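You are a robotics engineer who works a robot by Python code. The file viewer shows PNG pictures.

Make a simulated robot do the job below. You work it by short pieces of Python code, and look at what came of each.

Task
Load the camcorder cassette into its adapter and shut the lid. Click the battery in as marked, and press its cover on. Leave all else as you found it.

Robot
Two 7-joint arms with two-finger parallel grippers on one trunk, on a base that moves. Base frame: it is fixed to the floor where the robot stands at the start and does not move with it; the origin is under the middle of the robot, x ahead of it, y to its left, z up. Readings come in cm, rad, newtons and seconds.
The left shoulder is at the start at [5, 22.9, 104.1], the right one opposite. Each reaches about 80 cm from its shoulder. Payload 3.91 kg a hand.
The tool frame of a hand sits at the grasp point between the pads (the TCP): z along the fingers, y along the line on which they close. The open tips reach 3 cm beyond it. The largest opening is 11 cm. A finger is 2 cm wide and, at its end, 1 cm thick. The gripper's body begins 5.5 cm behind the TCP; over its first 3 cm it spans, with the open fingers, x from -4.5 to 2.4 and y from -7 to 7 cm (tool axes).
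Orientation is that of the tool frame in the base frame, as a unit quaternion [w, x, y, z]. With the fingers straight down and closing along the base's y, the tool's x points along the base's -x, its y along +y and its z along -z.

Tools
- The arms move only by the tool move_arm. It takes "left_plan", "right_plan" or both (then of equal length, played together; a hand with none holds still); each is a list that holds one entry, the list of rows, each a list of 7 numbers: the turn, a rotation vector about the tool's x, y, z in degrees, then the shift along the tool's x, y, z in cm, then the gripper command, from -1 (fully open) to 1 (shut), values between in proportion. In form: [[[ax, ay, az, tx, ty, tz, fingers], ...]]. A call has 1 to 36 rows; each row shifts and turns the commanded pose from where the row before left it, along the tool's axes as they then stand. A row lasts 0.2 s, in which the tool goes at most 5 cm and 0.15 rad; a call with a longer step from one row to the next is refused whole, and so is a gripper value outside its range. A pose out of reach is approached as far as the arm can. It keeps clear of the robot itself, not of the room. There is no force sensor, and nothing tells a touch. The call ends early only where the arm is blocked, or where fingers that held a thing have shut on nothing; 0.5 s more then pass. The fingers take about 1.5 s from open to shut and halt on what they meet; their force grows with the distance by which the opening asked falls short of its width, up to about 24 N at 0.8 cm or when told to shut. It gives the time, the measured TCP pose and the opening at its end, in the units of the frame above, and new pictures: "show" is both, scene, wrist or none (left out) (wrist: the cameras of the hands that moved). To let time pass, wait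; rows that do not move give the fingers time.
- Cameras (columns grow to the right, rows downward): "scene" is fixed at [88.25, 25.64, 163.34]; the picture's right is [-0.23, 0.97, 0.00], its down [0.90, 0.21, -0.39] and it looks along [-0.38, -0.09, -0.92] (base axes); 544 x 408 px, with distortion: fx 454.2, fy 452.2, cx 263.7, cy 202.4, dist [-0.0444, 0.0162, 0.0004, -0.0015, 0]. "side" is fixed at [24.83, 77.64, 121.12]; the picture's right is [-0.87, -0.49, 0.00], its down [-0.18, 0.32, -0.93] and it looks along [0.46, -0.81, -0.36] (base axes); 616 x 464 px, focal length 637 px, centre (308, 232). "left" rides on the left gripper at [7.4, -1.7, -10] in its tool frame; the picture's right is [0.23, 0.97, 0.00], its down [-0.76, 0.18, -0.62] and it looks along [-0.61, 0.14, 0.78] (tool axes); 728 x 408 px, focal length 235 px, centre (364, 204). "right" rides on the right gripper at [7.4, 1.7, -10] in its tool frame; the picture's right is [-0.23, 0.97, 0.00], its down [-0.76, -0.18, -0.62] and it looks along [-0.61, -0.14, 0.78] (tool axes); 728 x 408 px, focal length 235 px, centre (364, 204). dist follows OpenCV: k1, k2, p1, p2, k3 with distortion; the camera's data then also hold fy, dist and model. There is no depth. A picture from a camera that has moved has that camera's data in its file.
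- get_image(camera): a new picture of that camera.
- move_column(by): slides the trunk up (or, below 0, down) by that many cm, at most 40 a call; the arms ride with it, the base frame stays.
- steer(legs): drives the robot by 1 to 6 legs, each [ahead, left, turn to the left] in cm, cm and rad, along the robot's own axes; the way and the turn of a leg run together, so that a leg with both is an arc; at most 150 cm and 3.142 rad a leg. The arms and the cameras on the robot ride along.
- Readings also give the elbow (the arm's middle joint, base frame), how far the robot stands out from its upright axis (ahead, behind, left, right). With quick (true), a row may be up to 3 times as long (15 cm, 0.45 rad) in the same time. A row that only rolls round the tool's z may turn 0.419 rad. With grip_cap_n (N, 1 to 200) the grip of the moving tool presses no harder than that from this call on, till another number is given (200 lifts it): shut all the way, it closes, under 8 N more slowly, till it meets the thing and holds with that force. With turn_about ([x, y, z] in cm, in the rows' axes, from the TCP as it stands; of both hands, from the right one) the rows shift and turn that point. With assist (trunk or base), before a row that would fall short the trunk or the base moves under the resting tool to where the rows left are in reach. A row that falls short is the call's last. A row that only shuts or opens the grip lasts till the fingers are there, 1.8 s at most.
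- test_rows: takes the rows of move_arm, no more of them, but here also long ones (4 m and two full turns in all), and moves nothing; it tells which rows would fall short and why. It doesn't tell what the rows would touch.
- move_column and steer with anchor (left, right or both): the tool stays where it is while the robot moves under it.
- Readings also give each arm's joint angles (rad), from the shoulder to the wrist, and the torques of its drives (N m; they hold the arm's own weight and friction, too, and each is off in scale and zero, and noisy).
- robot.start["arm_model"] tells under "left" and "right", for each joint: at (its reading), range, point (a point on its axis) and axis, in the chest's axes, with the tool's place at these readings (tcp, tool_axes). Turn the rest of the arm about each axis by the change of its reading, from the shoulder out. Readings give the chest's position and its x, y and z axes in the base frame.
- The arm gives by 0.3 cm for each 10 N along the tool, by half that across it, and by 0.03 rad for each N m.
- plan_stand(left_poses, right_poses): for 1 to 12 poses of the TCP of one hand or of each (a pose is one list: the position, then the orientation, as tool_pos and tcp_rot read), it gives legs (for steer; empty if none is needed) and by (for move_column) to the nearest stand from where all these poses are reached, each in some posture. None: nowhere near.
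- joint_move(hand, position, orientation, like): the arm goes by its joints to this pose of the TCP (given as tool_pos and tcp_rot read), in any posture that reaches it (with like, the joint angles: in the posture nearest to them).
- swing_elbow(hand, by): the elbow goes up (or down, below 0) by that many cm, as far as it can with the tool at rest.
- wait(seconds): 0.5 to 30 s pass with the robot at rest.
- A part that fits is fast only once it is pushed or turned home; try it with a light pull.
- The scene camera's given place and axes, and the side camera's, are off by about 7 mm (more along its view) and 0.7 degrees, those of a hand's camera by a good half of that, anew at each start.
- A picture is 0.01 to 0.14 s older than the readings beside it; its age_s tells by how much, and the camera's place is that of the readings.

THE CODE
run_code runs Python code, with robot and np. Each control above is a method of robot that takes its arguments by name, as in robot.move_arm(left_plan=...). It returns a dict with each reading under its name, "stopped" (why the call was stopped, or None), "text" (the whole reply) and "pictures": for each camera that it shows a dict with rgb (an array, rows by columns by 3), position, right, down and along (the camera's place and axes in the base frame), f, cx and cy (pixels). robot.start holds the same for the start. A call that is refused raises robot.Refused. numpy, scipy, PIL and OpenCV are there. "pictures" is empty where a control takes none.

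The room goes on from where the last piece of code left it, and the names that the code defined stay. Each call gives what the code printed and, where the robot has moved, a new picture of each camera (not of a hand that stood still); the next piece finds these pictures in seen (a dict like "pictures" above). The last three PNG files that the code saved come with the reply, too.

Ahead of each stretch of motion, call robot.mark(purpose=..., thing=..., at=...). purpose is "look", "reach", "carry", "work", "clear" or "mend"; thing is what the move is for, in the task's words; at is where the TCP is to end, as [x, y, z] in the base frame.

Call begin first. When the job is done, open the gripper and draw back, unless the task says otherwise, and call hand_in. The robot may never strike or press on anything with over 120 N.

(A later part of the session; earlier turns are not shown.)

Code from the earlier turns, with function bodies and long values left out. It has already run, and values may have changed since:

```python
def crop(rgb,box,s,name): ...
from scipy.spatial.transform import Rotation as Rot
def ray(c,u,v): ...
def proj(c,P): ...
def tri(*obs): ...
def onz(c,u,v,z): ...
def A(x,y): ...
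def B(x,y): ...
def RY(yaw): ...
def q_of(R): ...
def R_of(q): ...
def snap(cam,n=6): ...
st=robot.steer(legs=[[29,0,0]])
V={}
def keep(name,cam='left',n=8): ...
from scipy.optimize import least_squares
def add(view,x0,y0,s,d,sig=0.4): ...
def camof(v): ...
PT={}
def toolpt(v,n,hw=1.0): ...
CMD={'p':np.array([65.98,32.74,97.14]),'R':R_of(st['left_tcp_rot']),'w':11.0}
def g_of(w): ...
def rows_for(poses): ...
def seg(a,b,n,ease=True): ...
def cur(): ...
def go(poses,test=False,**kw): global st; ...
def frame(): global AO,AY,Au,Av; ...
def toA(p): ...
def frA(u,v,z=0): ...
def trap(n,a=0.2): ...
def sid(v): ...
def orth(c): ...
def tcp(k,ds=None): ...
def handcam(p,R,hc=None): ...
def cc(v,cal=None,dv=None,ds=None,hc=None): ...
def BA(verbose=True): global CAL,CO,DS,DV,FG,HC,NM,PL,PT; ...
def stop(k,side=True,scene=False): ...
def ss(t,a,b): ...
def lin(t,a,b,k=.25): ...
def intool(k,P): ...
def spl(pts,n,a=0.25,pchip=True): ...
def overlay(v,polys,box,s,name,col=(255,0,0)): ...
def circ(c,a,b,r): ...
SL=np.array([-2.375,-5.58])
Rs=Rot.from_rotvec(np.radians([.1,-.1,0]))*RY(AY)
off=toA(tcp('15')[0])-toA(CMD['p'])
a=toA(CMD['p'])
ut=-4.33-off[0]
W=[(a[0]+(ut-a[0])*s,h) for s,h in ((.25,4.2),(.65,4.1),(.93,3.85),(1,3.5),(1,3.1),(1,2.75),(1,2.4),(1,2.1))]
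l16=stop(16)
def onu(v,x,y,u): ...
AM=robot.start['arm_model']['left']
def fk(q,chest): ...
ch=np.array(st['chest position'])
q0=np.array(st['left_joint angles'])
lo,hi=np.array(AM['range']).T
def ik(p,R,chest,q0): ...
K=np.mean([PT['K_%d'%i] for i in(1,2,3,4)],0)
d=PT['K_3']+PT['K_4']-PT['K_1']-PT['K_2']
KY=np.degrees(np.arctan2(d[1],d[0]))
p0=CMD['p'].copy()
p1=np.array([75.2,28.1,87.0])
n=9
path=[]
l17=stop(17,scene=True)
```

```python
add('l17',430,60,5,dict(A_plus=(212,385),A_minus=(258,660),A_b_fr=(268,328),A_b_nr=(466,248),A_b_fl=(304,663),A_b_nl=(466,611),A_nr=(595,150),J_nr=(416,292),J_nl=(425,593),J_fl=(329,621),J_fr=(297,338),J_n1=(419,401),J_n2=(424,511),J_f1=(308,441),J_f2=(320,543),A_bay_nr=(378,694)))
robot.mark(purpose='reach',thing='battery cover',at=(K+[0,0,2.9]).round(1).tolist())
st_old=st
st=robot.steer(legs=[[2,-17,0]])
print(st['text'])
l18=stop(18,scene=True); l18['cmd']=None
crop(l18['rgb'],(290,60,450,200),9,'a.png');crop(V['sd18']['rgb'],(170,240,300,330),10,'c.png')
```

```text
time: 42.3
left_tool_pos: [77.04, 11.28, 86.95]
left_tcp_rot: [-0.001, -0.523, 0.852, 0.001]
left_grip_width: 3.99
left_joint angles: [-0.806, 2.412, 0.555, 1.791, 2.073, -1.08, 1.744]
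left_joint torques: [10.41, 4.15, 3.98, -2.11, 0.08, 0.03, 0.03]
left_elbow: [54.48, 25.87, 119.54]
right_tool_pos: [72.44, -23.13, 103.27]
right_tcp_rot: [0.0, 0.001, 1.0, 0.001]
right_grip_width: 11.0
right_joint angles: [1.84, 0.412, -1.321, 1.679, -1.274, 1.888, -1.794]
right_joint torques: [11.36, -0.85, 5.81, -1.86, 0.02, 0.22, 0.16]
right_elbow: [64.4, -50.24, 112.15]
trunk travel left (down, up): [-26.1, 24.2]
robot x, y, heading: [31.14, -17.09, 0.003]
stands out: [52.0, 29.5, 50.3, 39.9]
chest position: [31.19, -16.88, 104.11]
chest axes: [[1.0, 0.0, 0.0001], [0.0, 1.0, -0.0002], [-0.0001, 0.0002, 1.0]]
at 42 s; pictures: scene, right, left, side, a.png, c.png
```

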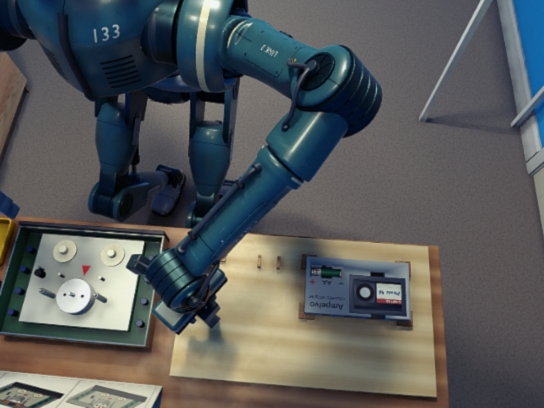

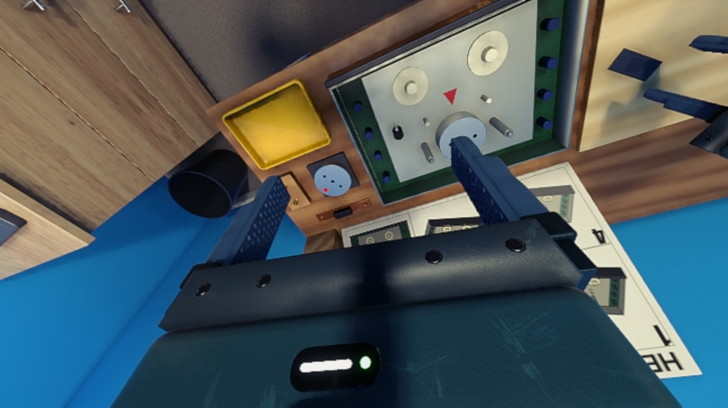

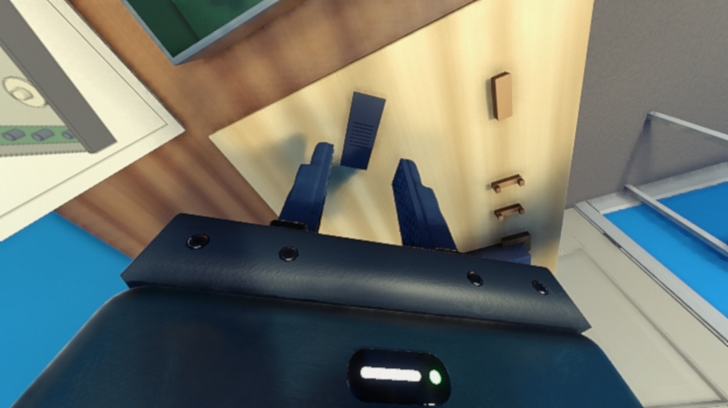

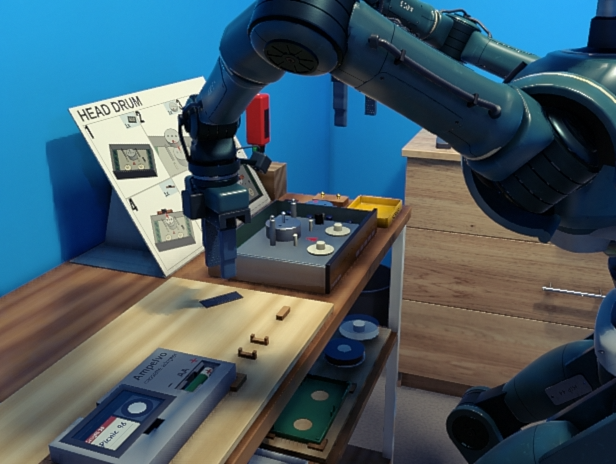

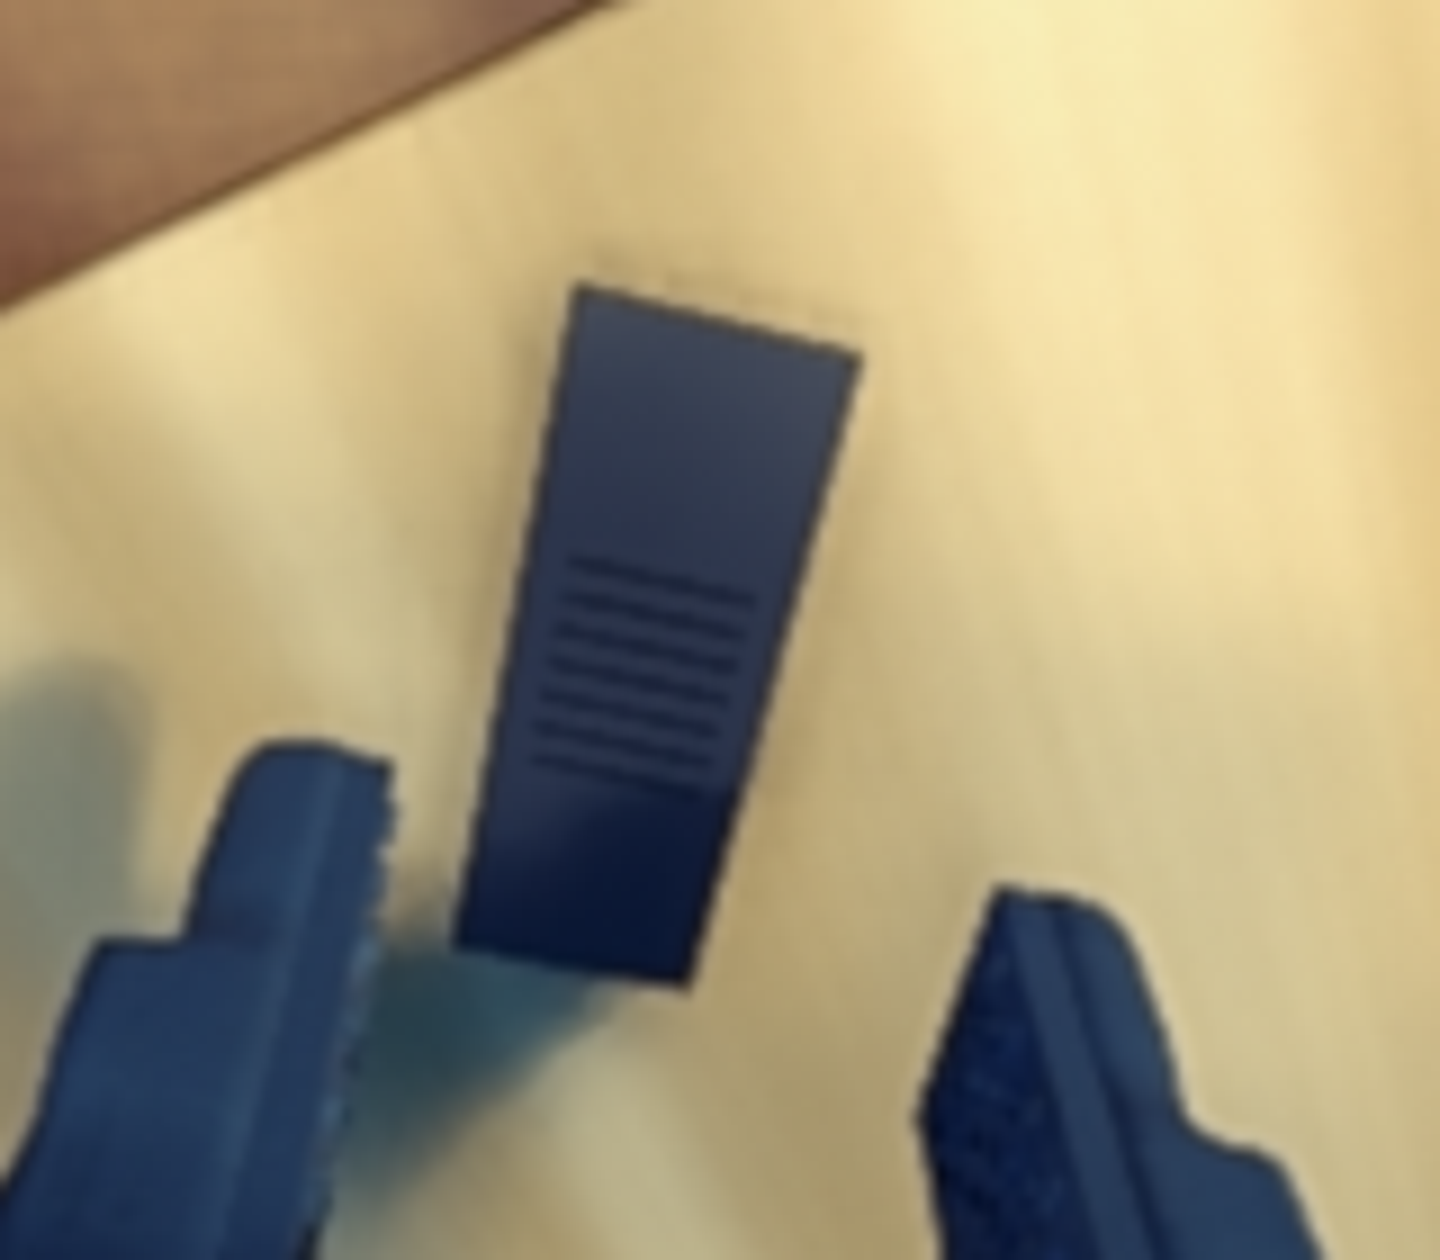

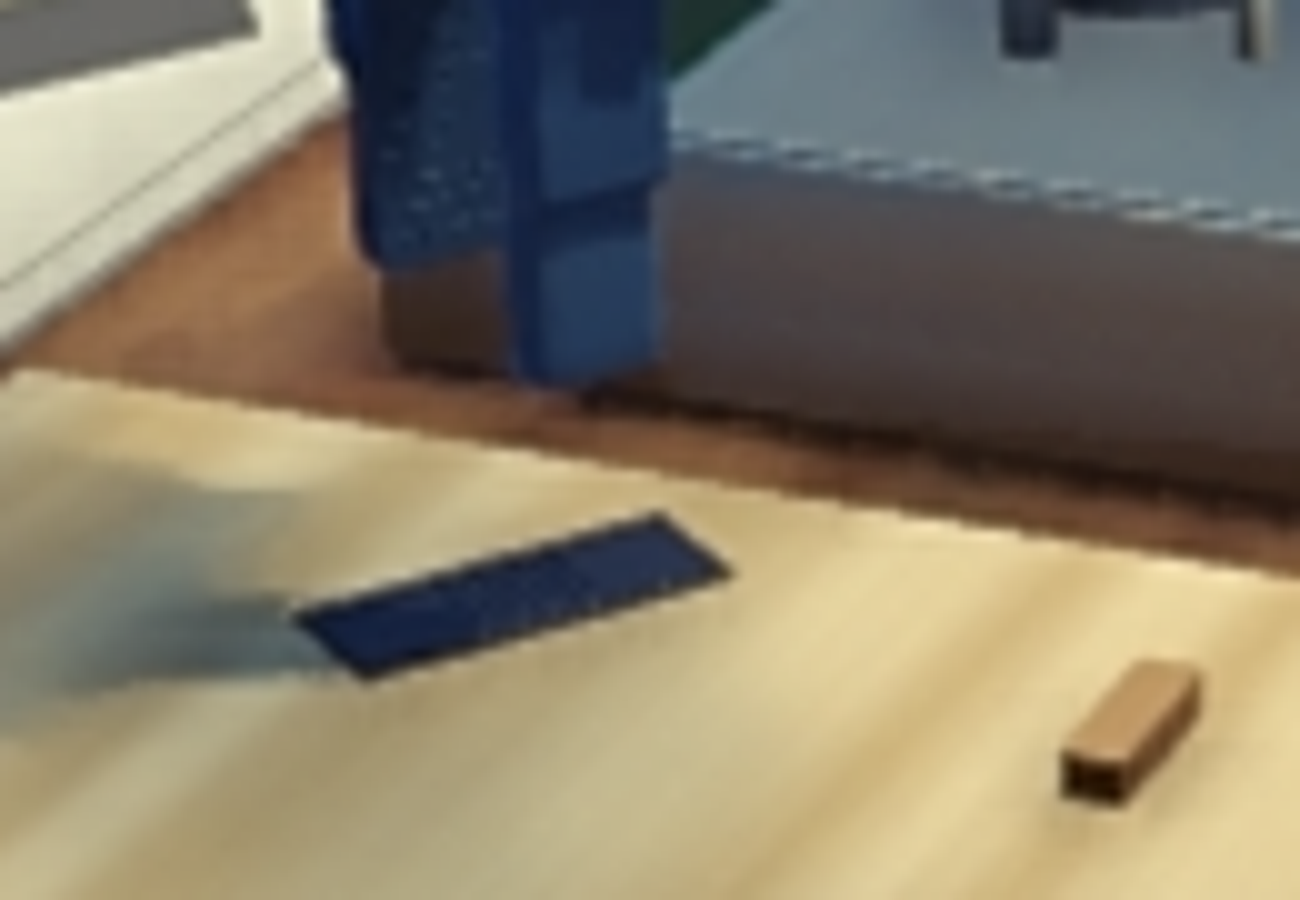

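```python
add('l18',290,60,9,dict(K_2=(574,281),K_1=(865,355),K_3=(451,949),K_4=(691,996),T_pm=(396,763),T_pp=(996,884),T_mp=(915,1112,.8)))
add('l18',0,0,1,dict(B_fr=(209,135.5,.8)))
BA(False)
K=np.mean([PT['K_%d'%i] for i in(1,2,3,4)],0);d=PT['K_3']+PT['K_4']-PT['K_1']-PT['K_2'];KY=np.degrees(np.arctan2(d[1],d[0]));print(K,KY,np.linalg.norm(d)/2,np.linalg.norm(PT['K_3']-PT['K_4']-PT['K_1']+PT['K_2'])/2)
CMD['p']=CMD['p']+(tcp('18')[0]-tcp('17')[0])*[1,1,0]
off=tcp('18')[0]-CMD['p'];print(off)
Rk=Rot.from_rotvec(np.radians([-.05,-.1,0]))*RY(KY)
pk=np.array([K[0]-off[0]*.7,K[1]-off[1]*.7,82.7])
go([(pk,Rk,3.4),(pk-[0,0,1],Rk,3.4),(pk+[0,0,4],Rk,3.4),(frA(*SL,4),RY(AY),3),(frA(*SL,2),RY(AY),3)],test=True)
go(seg(cur(),(pk,Rk,3.4),5))
l19=stop(19); r19=keep('r19','right')
crop(l19['rgb'],(290,80,450,220),9,'a.png');crop(V['sd19']['rgb'],(170,250,290,330),11,'c.png');crop(r19['rgb'],(590,20,728,130),9,'b.png')
```

```text
l1 rms 0.27 [('w1', [0.3, -0.9])]
l10 rms 0.31 [('J_nr', [0.0, -0.9])]
l11 rms 0.26 []
l12 rms 0.44 [('A_nr', [1.1, 0.0])]
l13 rms 0.32 []
l14 rms 0.39 [('A_b_nr', [1.1, -0.5])]
l15 rms 0.29 []
l16 rms 0.28 []
l17 rms 0.41 [('A_b_nr', [0.2, 0.9]), ('J_f1', [0.1, -1.0])]
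l18 rms 0.35 [('B_fr', [-0.8, 1.0])]
l2 rms 0.34 [('C_nr', [0.6, -0.9])]
l3 rms 0.26 []
l4 rms 0.21 []
l5 rms 0.27 []
l6 rms 0.24 []
l7 rms 0.24 []
l8 rms 0.21 []
r0 rms 0.29 []
r1 rms 0.23 []
sc0 rms 0.23 []
sd0 rms 0.25 []
sd1 rms 0.34 []
sd11 rms 0.19 []
sd2 rms 0.27 []
sd3 rms 0.23 []
sd7 rms 0.31 []
HC [-0.205 -0.05  -0.061 -0.161  0.011  0.505] [0.024 0.019 0.024 0.09  0.065 0.051] CO [-0.058  0.014 -0.035] FG [0.951 0.086]
{'A': (81.592, 0.028), 'B': (79.013, 0.067), 'C': (81.095, 0.032), 'J': (81.297, 0.03), 'K': (79.23, 0.044), 's': (81.394, 0.043)}
15 [65.175 31.19  85.674] [ 0.04   0.215 99.018] (array([-0.207,  0.029, -0.121]), array([-0.221,  0.249, -0.137]))
16 [63.518 30.918 84.309] [-0.311 -0.409 98.943] None
17 [75.161 28.019 86.966] [ 0.216  0.287 63.01 ] (array([-0.039, -0.081, -0.034]), array([0.033, 0.34 , 0.06 ]))
18 [77.086 11.195 86.991] [ 0.15   0.199 63.152] None
AO [66.759 37.127 81.581] 99.18558949799367
[77.278 11.129 79.23 ] 63.030032180984676 5.992532549772742 2.361850268042601
[-0.039 -0.081 -0.009]
every row is in reach
stopped None t 43.8 pos [77.35, 11.09, 82.54] err [ 0.045 -0.096 -0.16 ] rot err [0.088 0.258 0.057] w 3.46
 q [-0.906, 2.431, 0.532, 1.78, 2.023, -0.979, 1.766] tau [11.12, 3.64, 3.78, -1.38, 0.12, 0.01, 0.11] chest [31.21, -16.92, 104.11]
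at 44 s; pictures: scene, left, side, a.png, c.png, b.png
```

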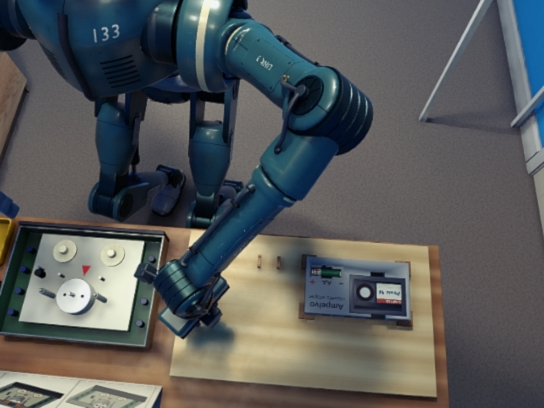

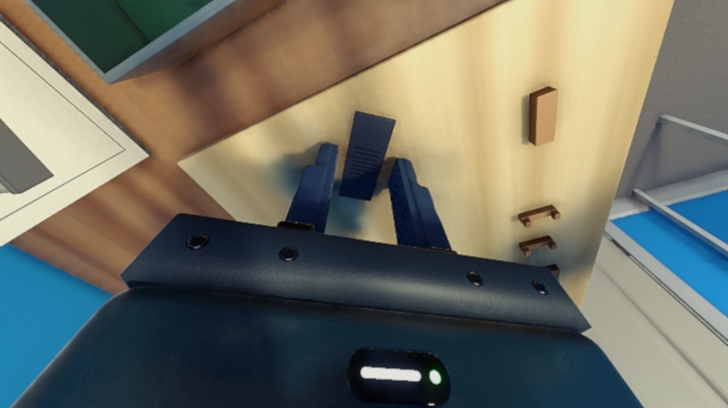

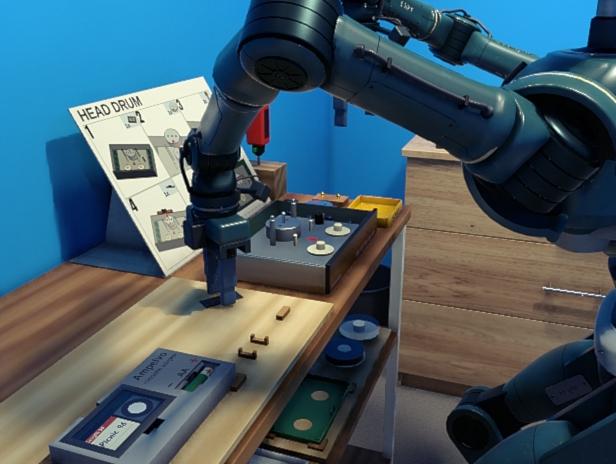

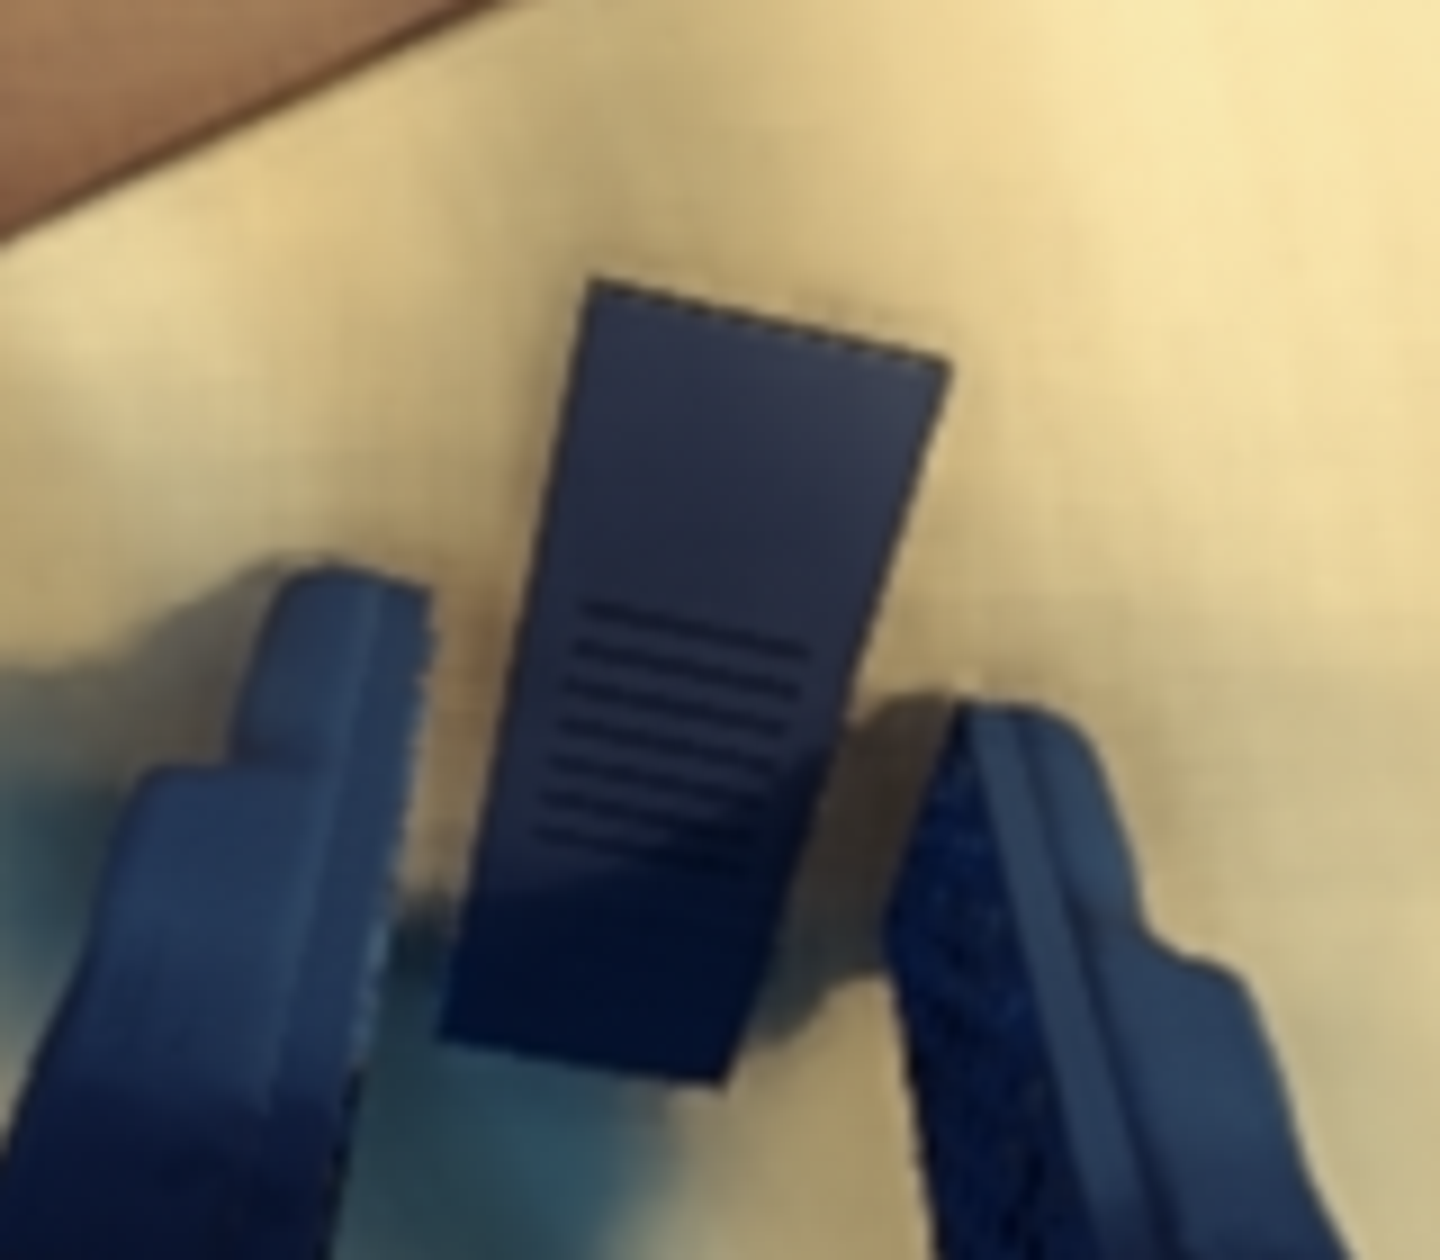

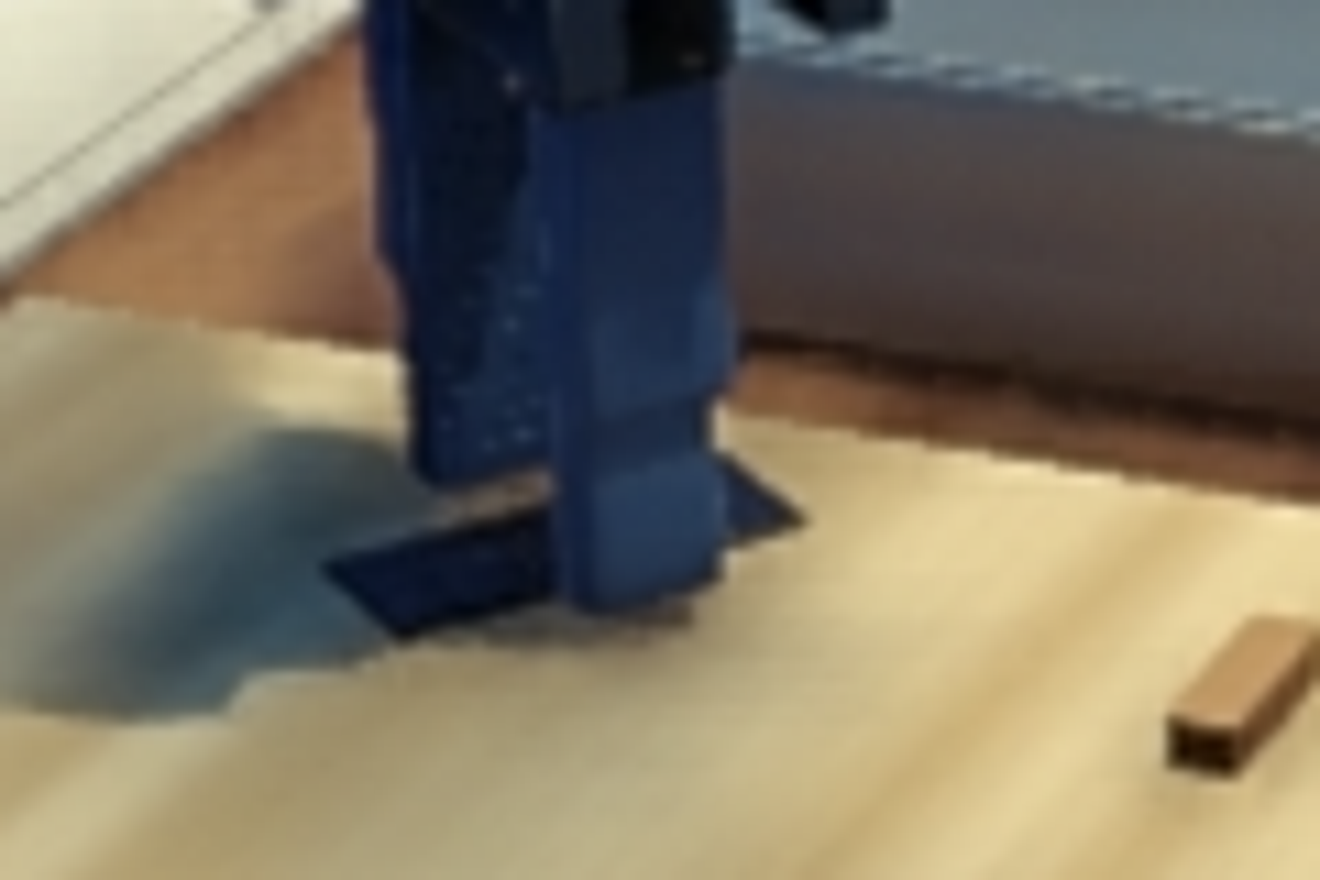

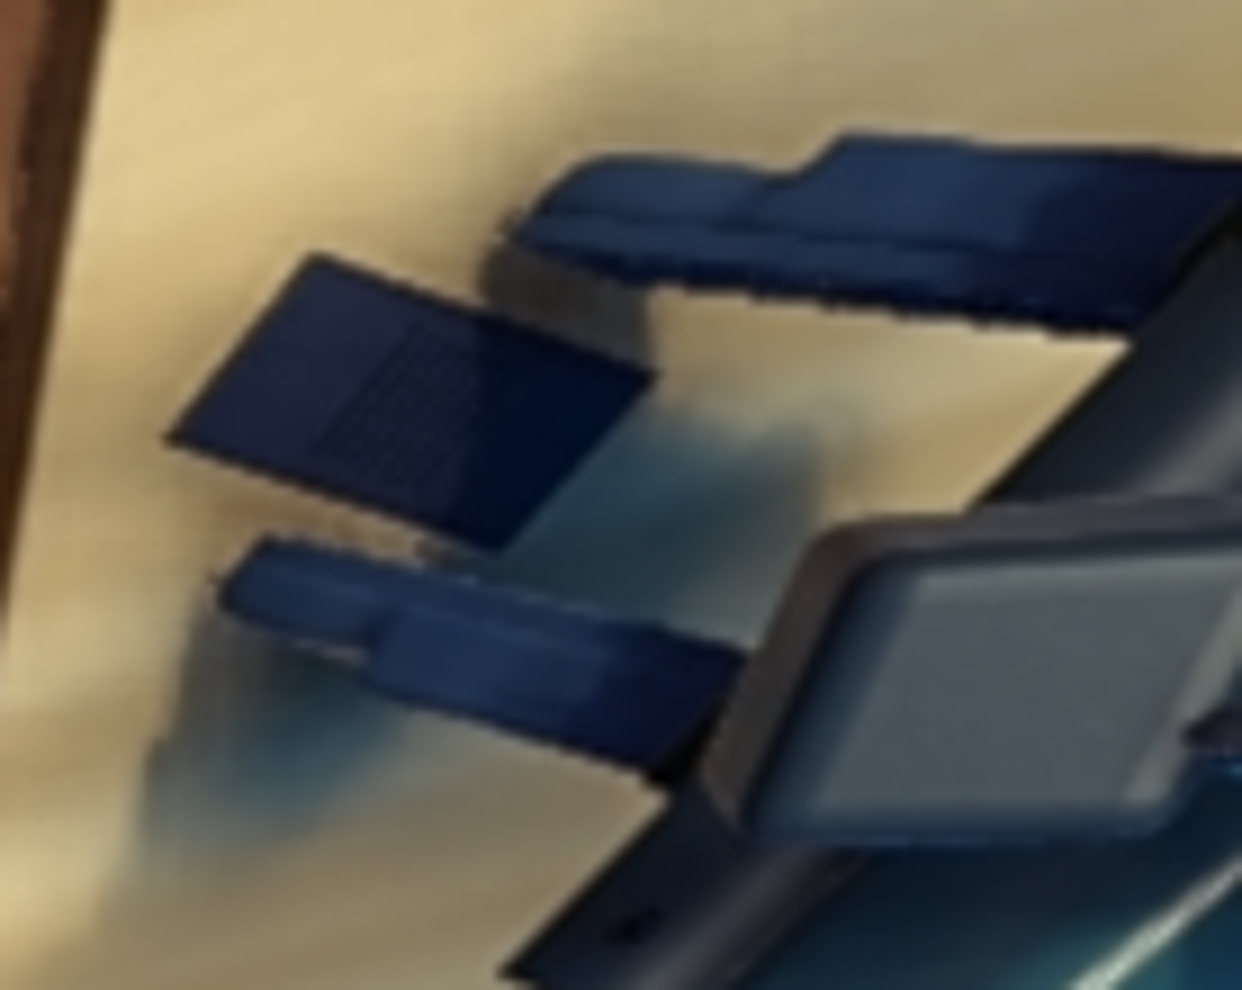

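```python
add('l19',290,80,9,dict(K_2=(587,276),K_1=(957,363),K_3=(434,1039),K_4=(723,1094),T_pm=(433,590),T_pp=(959,700),T_mp=(883,925,.8)))
add('l19',0,0,1,dict(B_fr=(176.5,163,.9)))
BA(False)
K=np.mean([PT['K_%d'%i] for i in(1,2,3,4)],0);d=PT['K_3']+PT['K_4']-PT['K_1']-PT['K_2'];KY=np.degrees(np.arctan2(d[1],d[0]));print(K,KY,intool('19',K))
off=tcp('19')[0]-CMD['p'];print(off)
pk=np.array([K[0],K[1],82.04])-off
robot.mark(purpose='reach',thing='battery cover',at=[round(K[0],1),round(K[1],1),82.1])
go([((pk+CMD['p'])/2,Rk,2.9),(pk,Rk,2.9),(pk,Rk,1.5)],grip_cap_n=9)
l20=stop(20); l20['cmd']=None; r20=keep('r20','right')
crop(l20['rgb'],(290,80,450,220),9,'a.png');crop(V['sd20']['rgb'],(170,250,290,330),11,'c.png');crop(r20['rgb'],(590,20,728,130),9,'b.png')
```

```text
l1 rms 0.28 []
l10 rms 0.31 [('J_nr', [0.0, -0.9])]
l11 rms 0.26 []
l12 rms 0.44 [('A_nr', [1.1, 0.1])]
l13 rms 0.32 []
l14 rms 0.39 [('A_b_nr', [1.1, -0.5])]
l15 rms 0.29 []
l16 rms 0.28 []
l17 rms 0.41 [('A_b_nr', [0.2, 0.9]), ('J_f1', [0.1, -1.0])]
l18 rms 0.34 [('B_fr', [-0.7, 0.9])]
l19 rms 0.18 []
l2 rms 0.35 [('C_nr', [0.7, -1.0])]
l3 rms 0.26 []
l4 rms 0.21 []
l5 rms 0.26 []
l6 rms 0.24 []
l7 rms 0.24 [('T_pm', [-0.9, -0.5])]
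l8 rms 0.20 []
r0 rms 0.28 []
r1 rms 0.24 []
sc0 rms 0.23 []
sd0 rms 0.25 []
sd1 rms 0.35 []
sd11 rms 0.19 []
sd2 rms 0.27 []
sd3 rms 0.24 []
sd7 rms 0.31 []
HC [-0.206 -0.049 -0.064 -0.155  0.018  0.484] [0.024 0.019 0.023 0.089 0.064 0.049] CO [-0.052  0.012 -0.042] FG [0.95  0.087]
{'A': (81.588, 0.027), 'B': (79.002, 0.059), 'C': (81.093, 0.031), 'J': (81.294, 0.03), 'K': (79.226, 0.039), 's': (81.39, 0.043)}
16 [63.521 30.914 84.307] [-0.311 -0.413 98.94 ] None
17 [75.165 28.019 86.965] [ 0.217  0.282 63.006] (array([-0.035, -0.081, -0.035]), array([0.036, 0.336, 0.056]))
18 [77.099 11.184 86.995] [ 0.143  0.19  63.144] None
19 [77.297 11.172 82.565] [ 0.138  0.21  63.171] (array([-0.008, -0.013, -0.135]), array([0.057, 0.339, 0.141]))
AO [66.759 37.128 81.577] 99.20629564947455
[77.296 11.121 79.226] 62.964508295456525 [ 0.041 -0.035  3.339]
[-0.008 -0.013 -0.135]
stopped None t 45.6 pos [77.18, 11.11, 82.25] err [-0.124 -0.024  0.075] rot err [0.05  0.1   0.057] w 2.36
 q [-0.913, 2.435, 0.531, 1.785, 2.014, -0.965, 1.777] tau [9.68, 3.65, 3.66, -1.98, -0.05, 0.21, 0.06] chest [31.2, -16.93, 104.11]
at 46 s; pictures: scene, left, side, a.png, c.png, b.png
```

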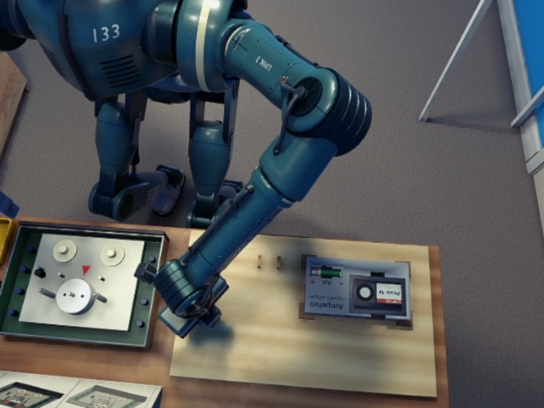

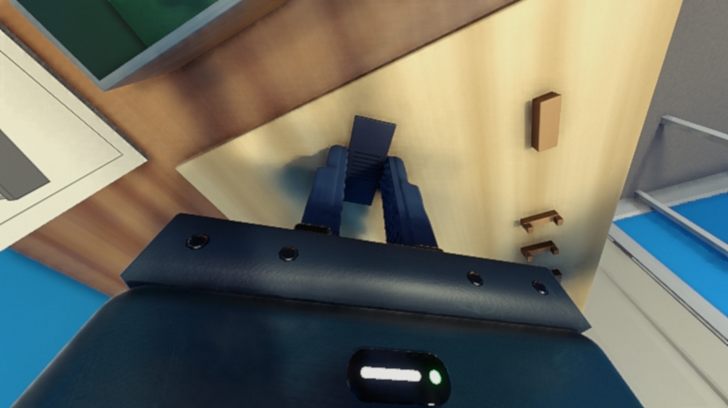

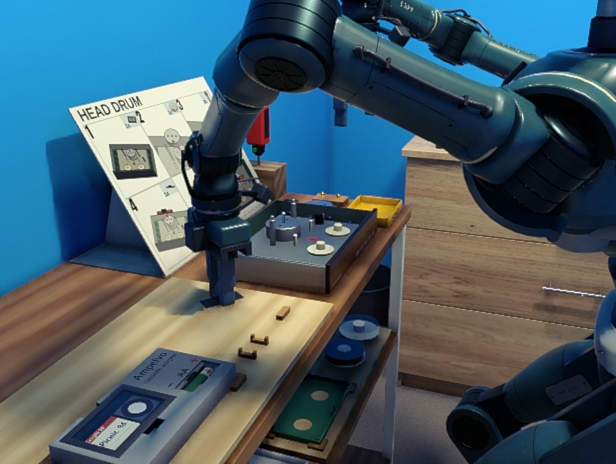

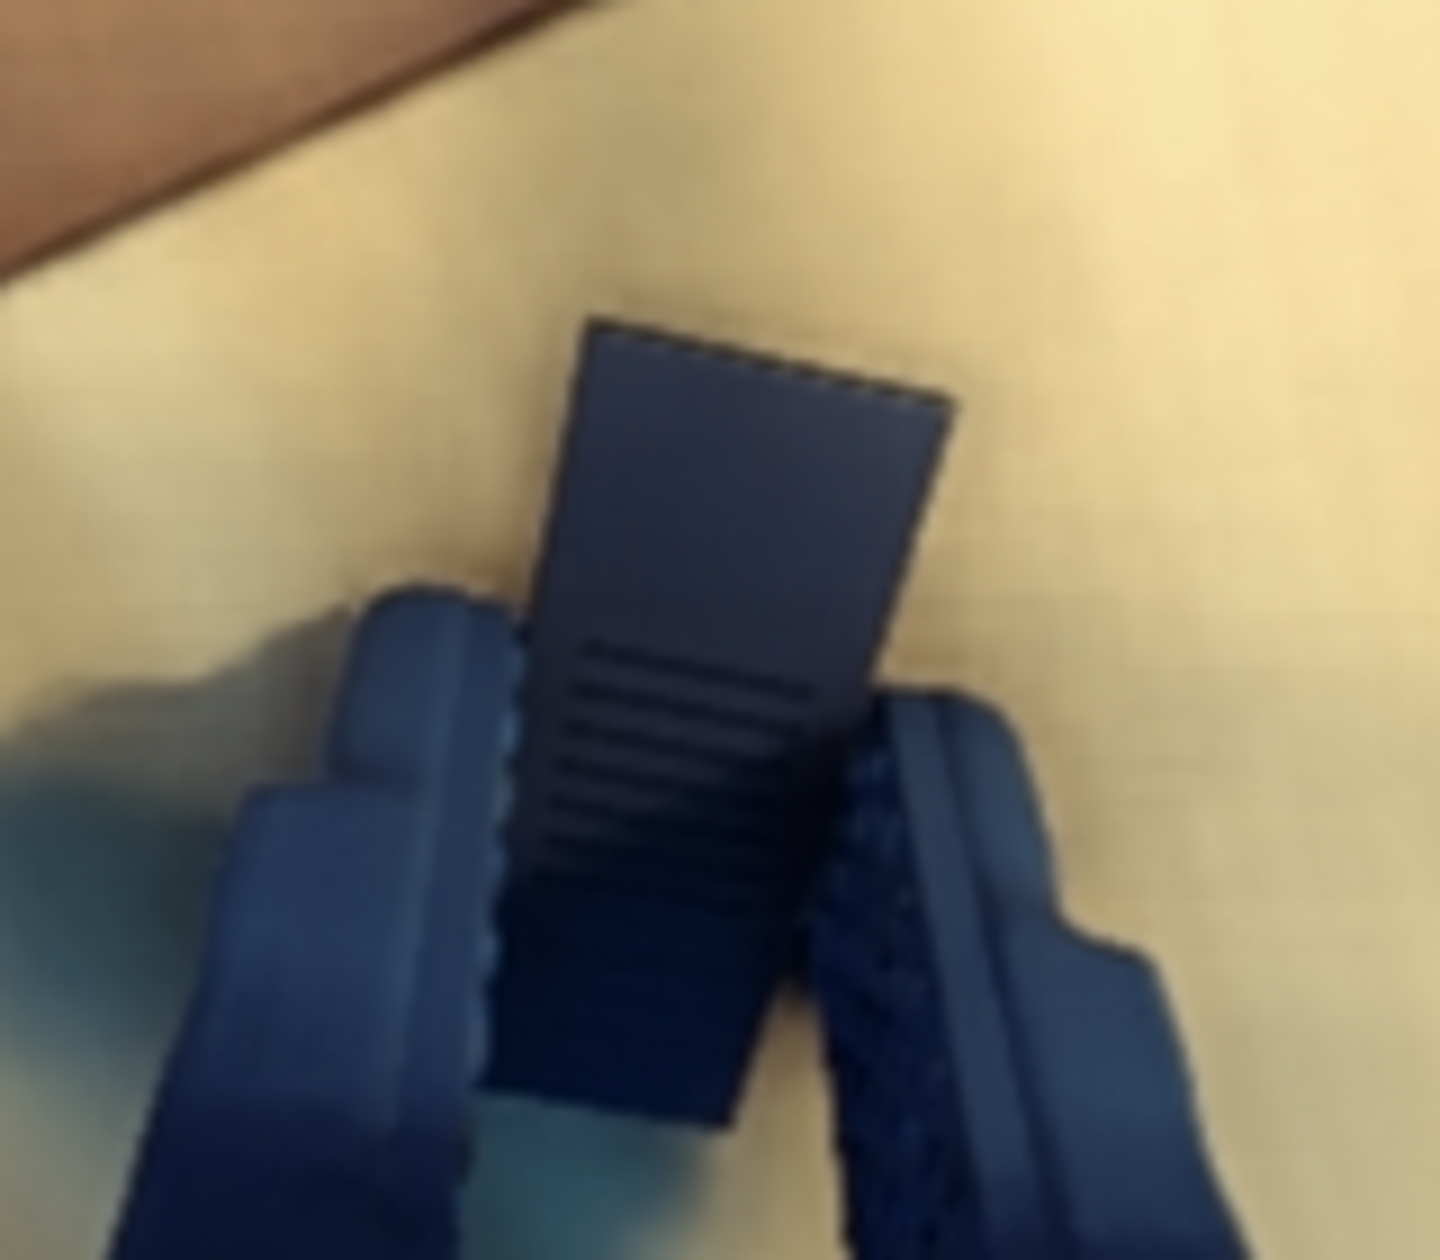

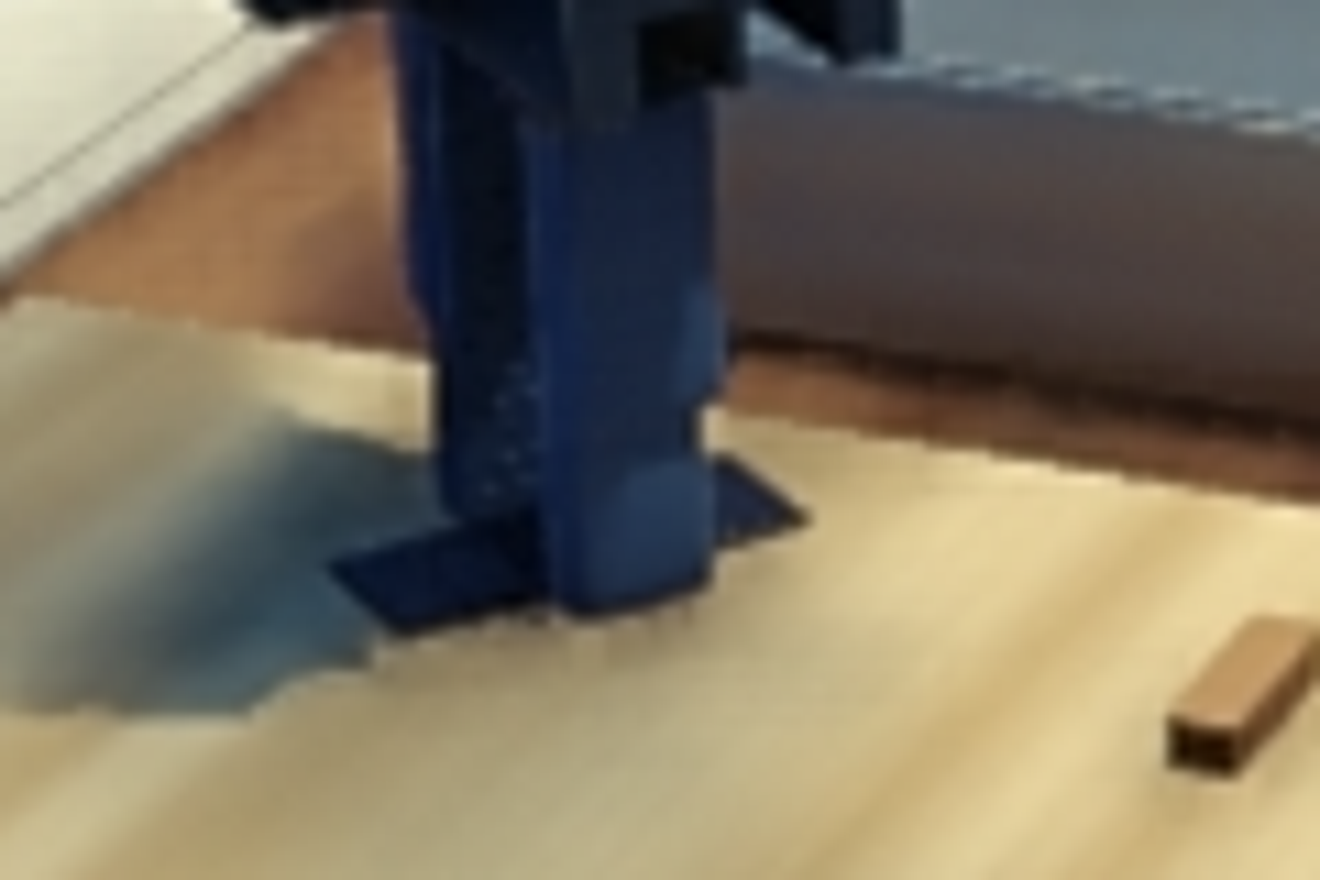

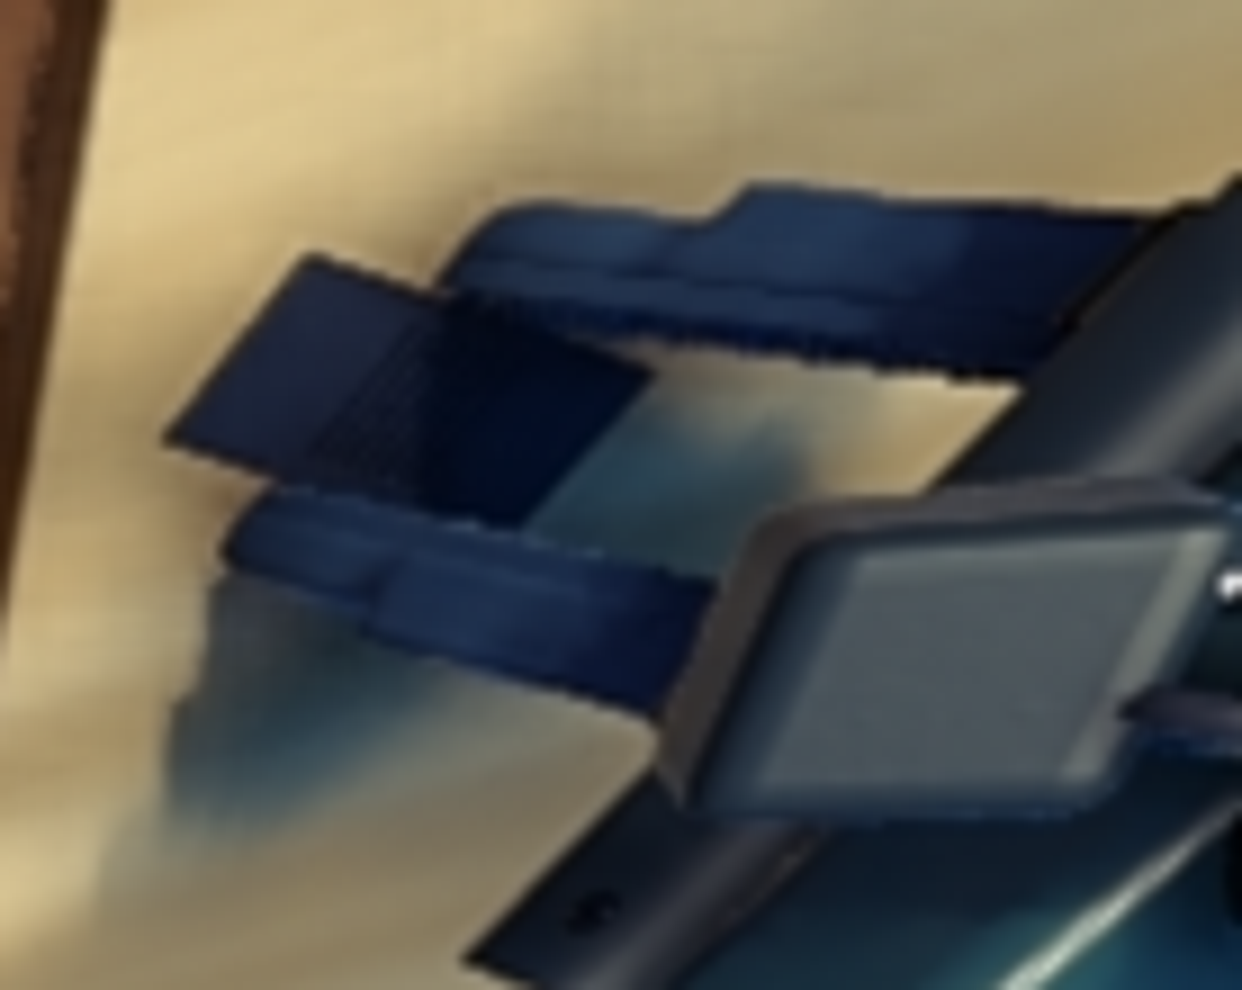

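```python
robot.mark(purpose='carry',thing='battery cover',at=frA(-2.4,-5.58,3.1).round(1).tolist())
go([(pk+[0,0,h],Rk,1.5) for h in (.2,.6,1.2)])
l21=stop(21); r21=keep('r21','right')
crop(l21['rgb'],(290,80,450,220),9,'a.png');crop(V['sd21']['rgb'],(170,250,290,330),11,'c.png')
```

```text
stopped None t 47.4 pos [77.28, 11.22, 83.47] err [-0.024  0.086  0.095] rot err [0.05  0.1   0.155] w 2.36
 q [-0.887, 2.428, 0.536, 1.784, 2.032, -0.995, 1.765] tau [10.17, 4.65, 4.05, -1.69, 0.16, 0.09, 0.1] chest [31.21, -16.92, 104.11]
at 47 s; pictures: scene, left, side, a.png, c.png
```

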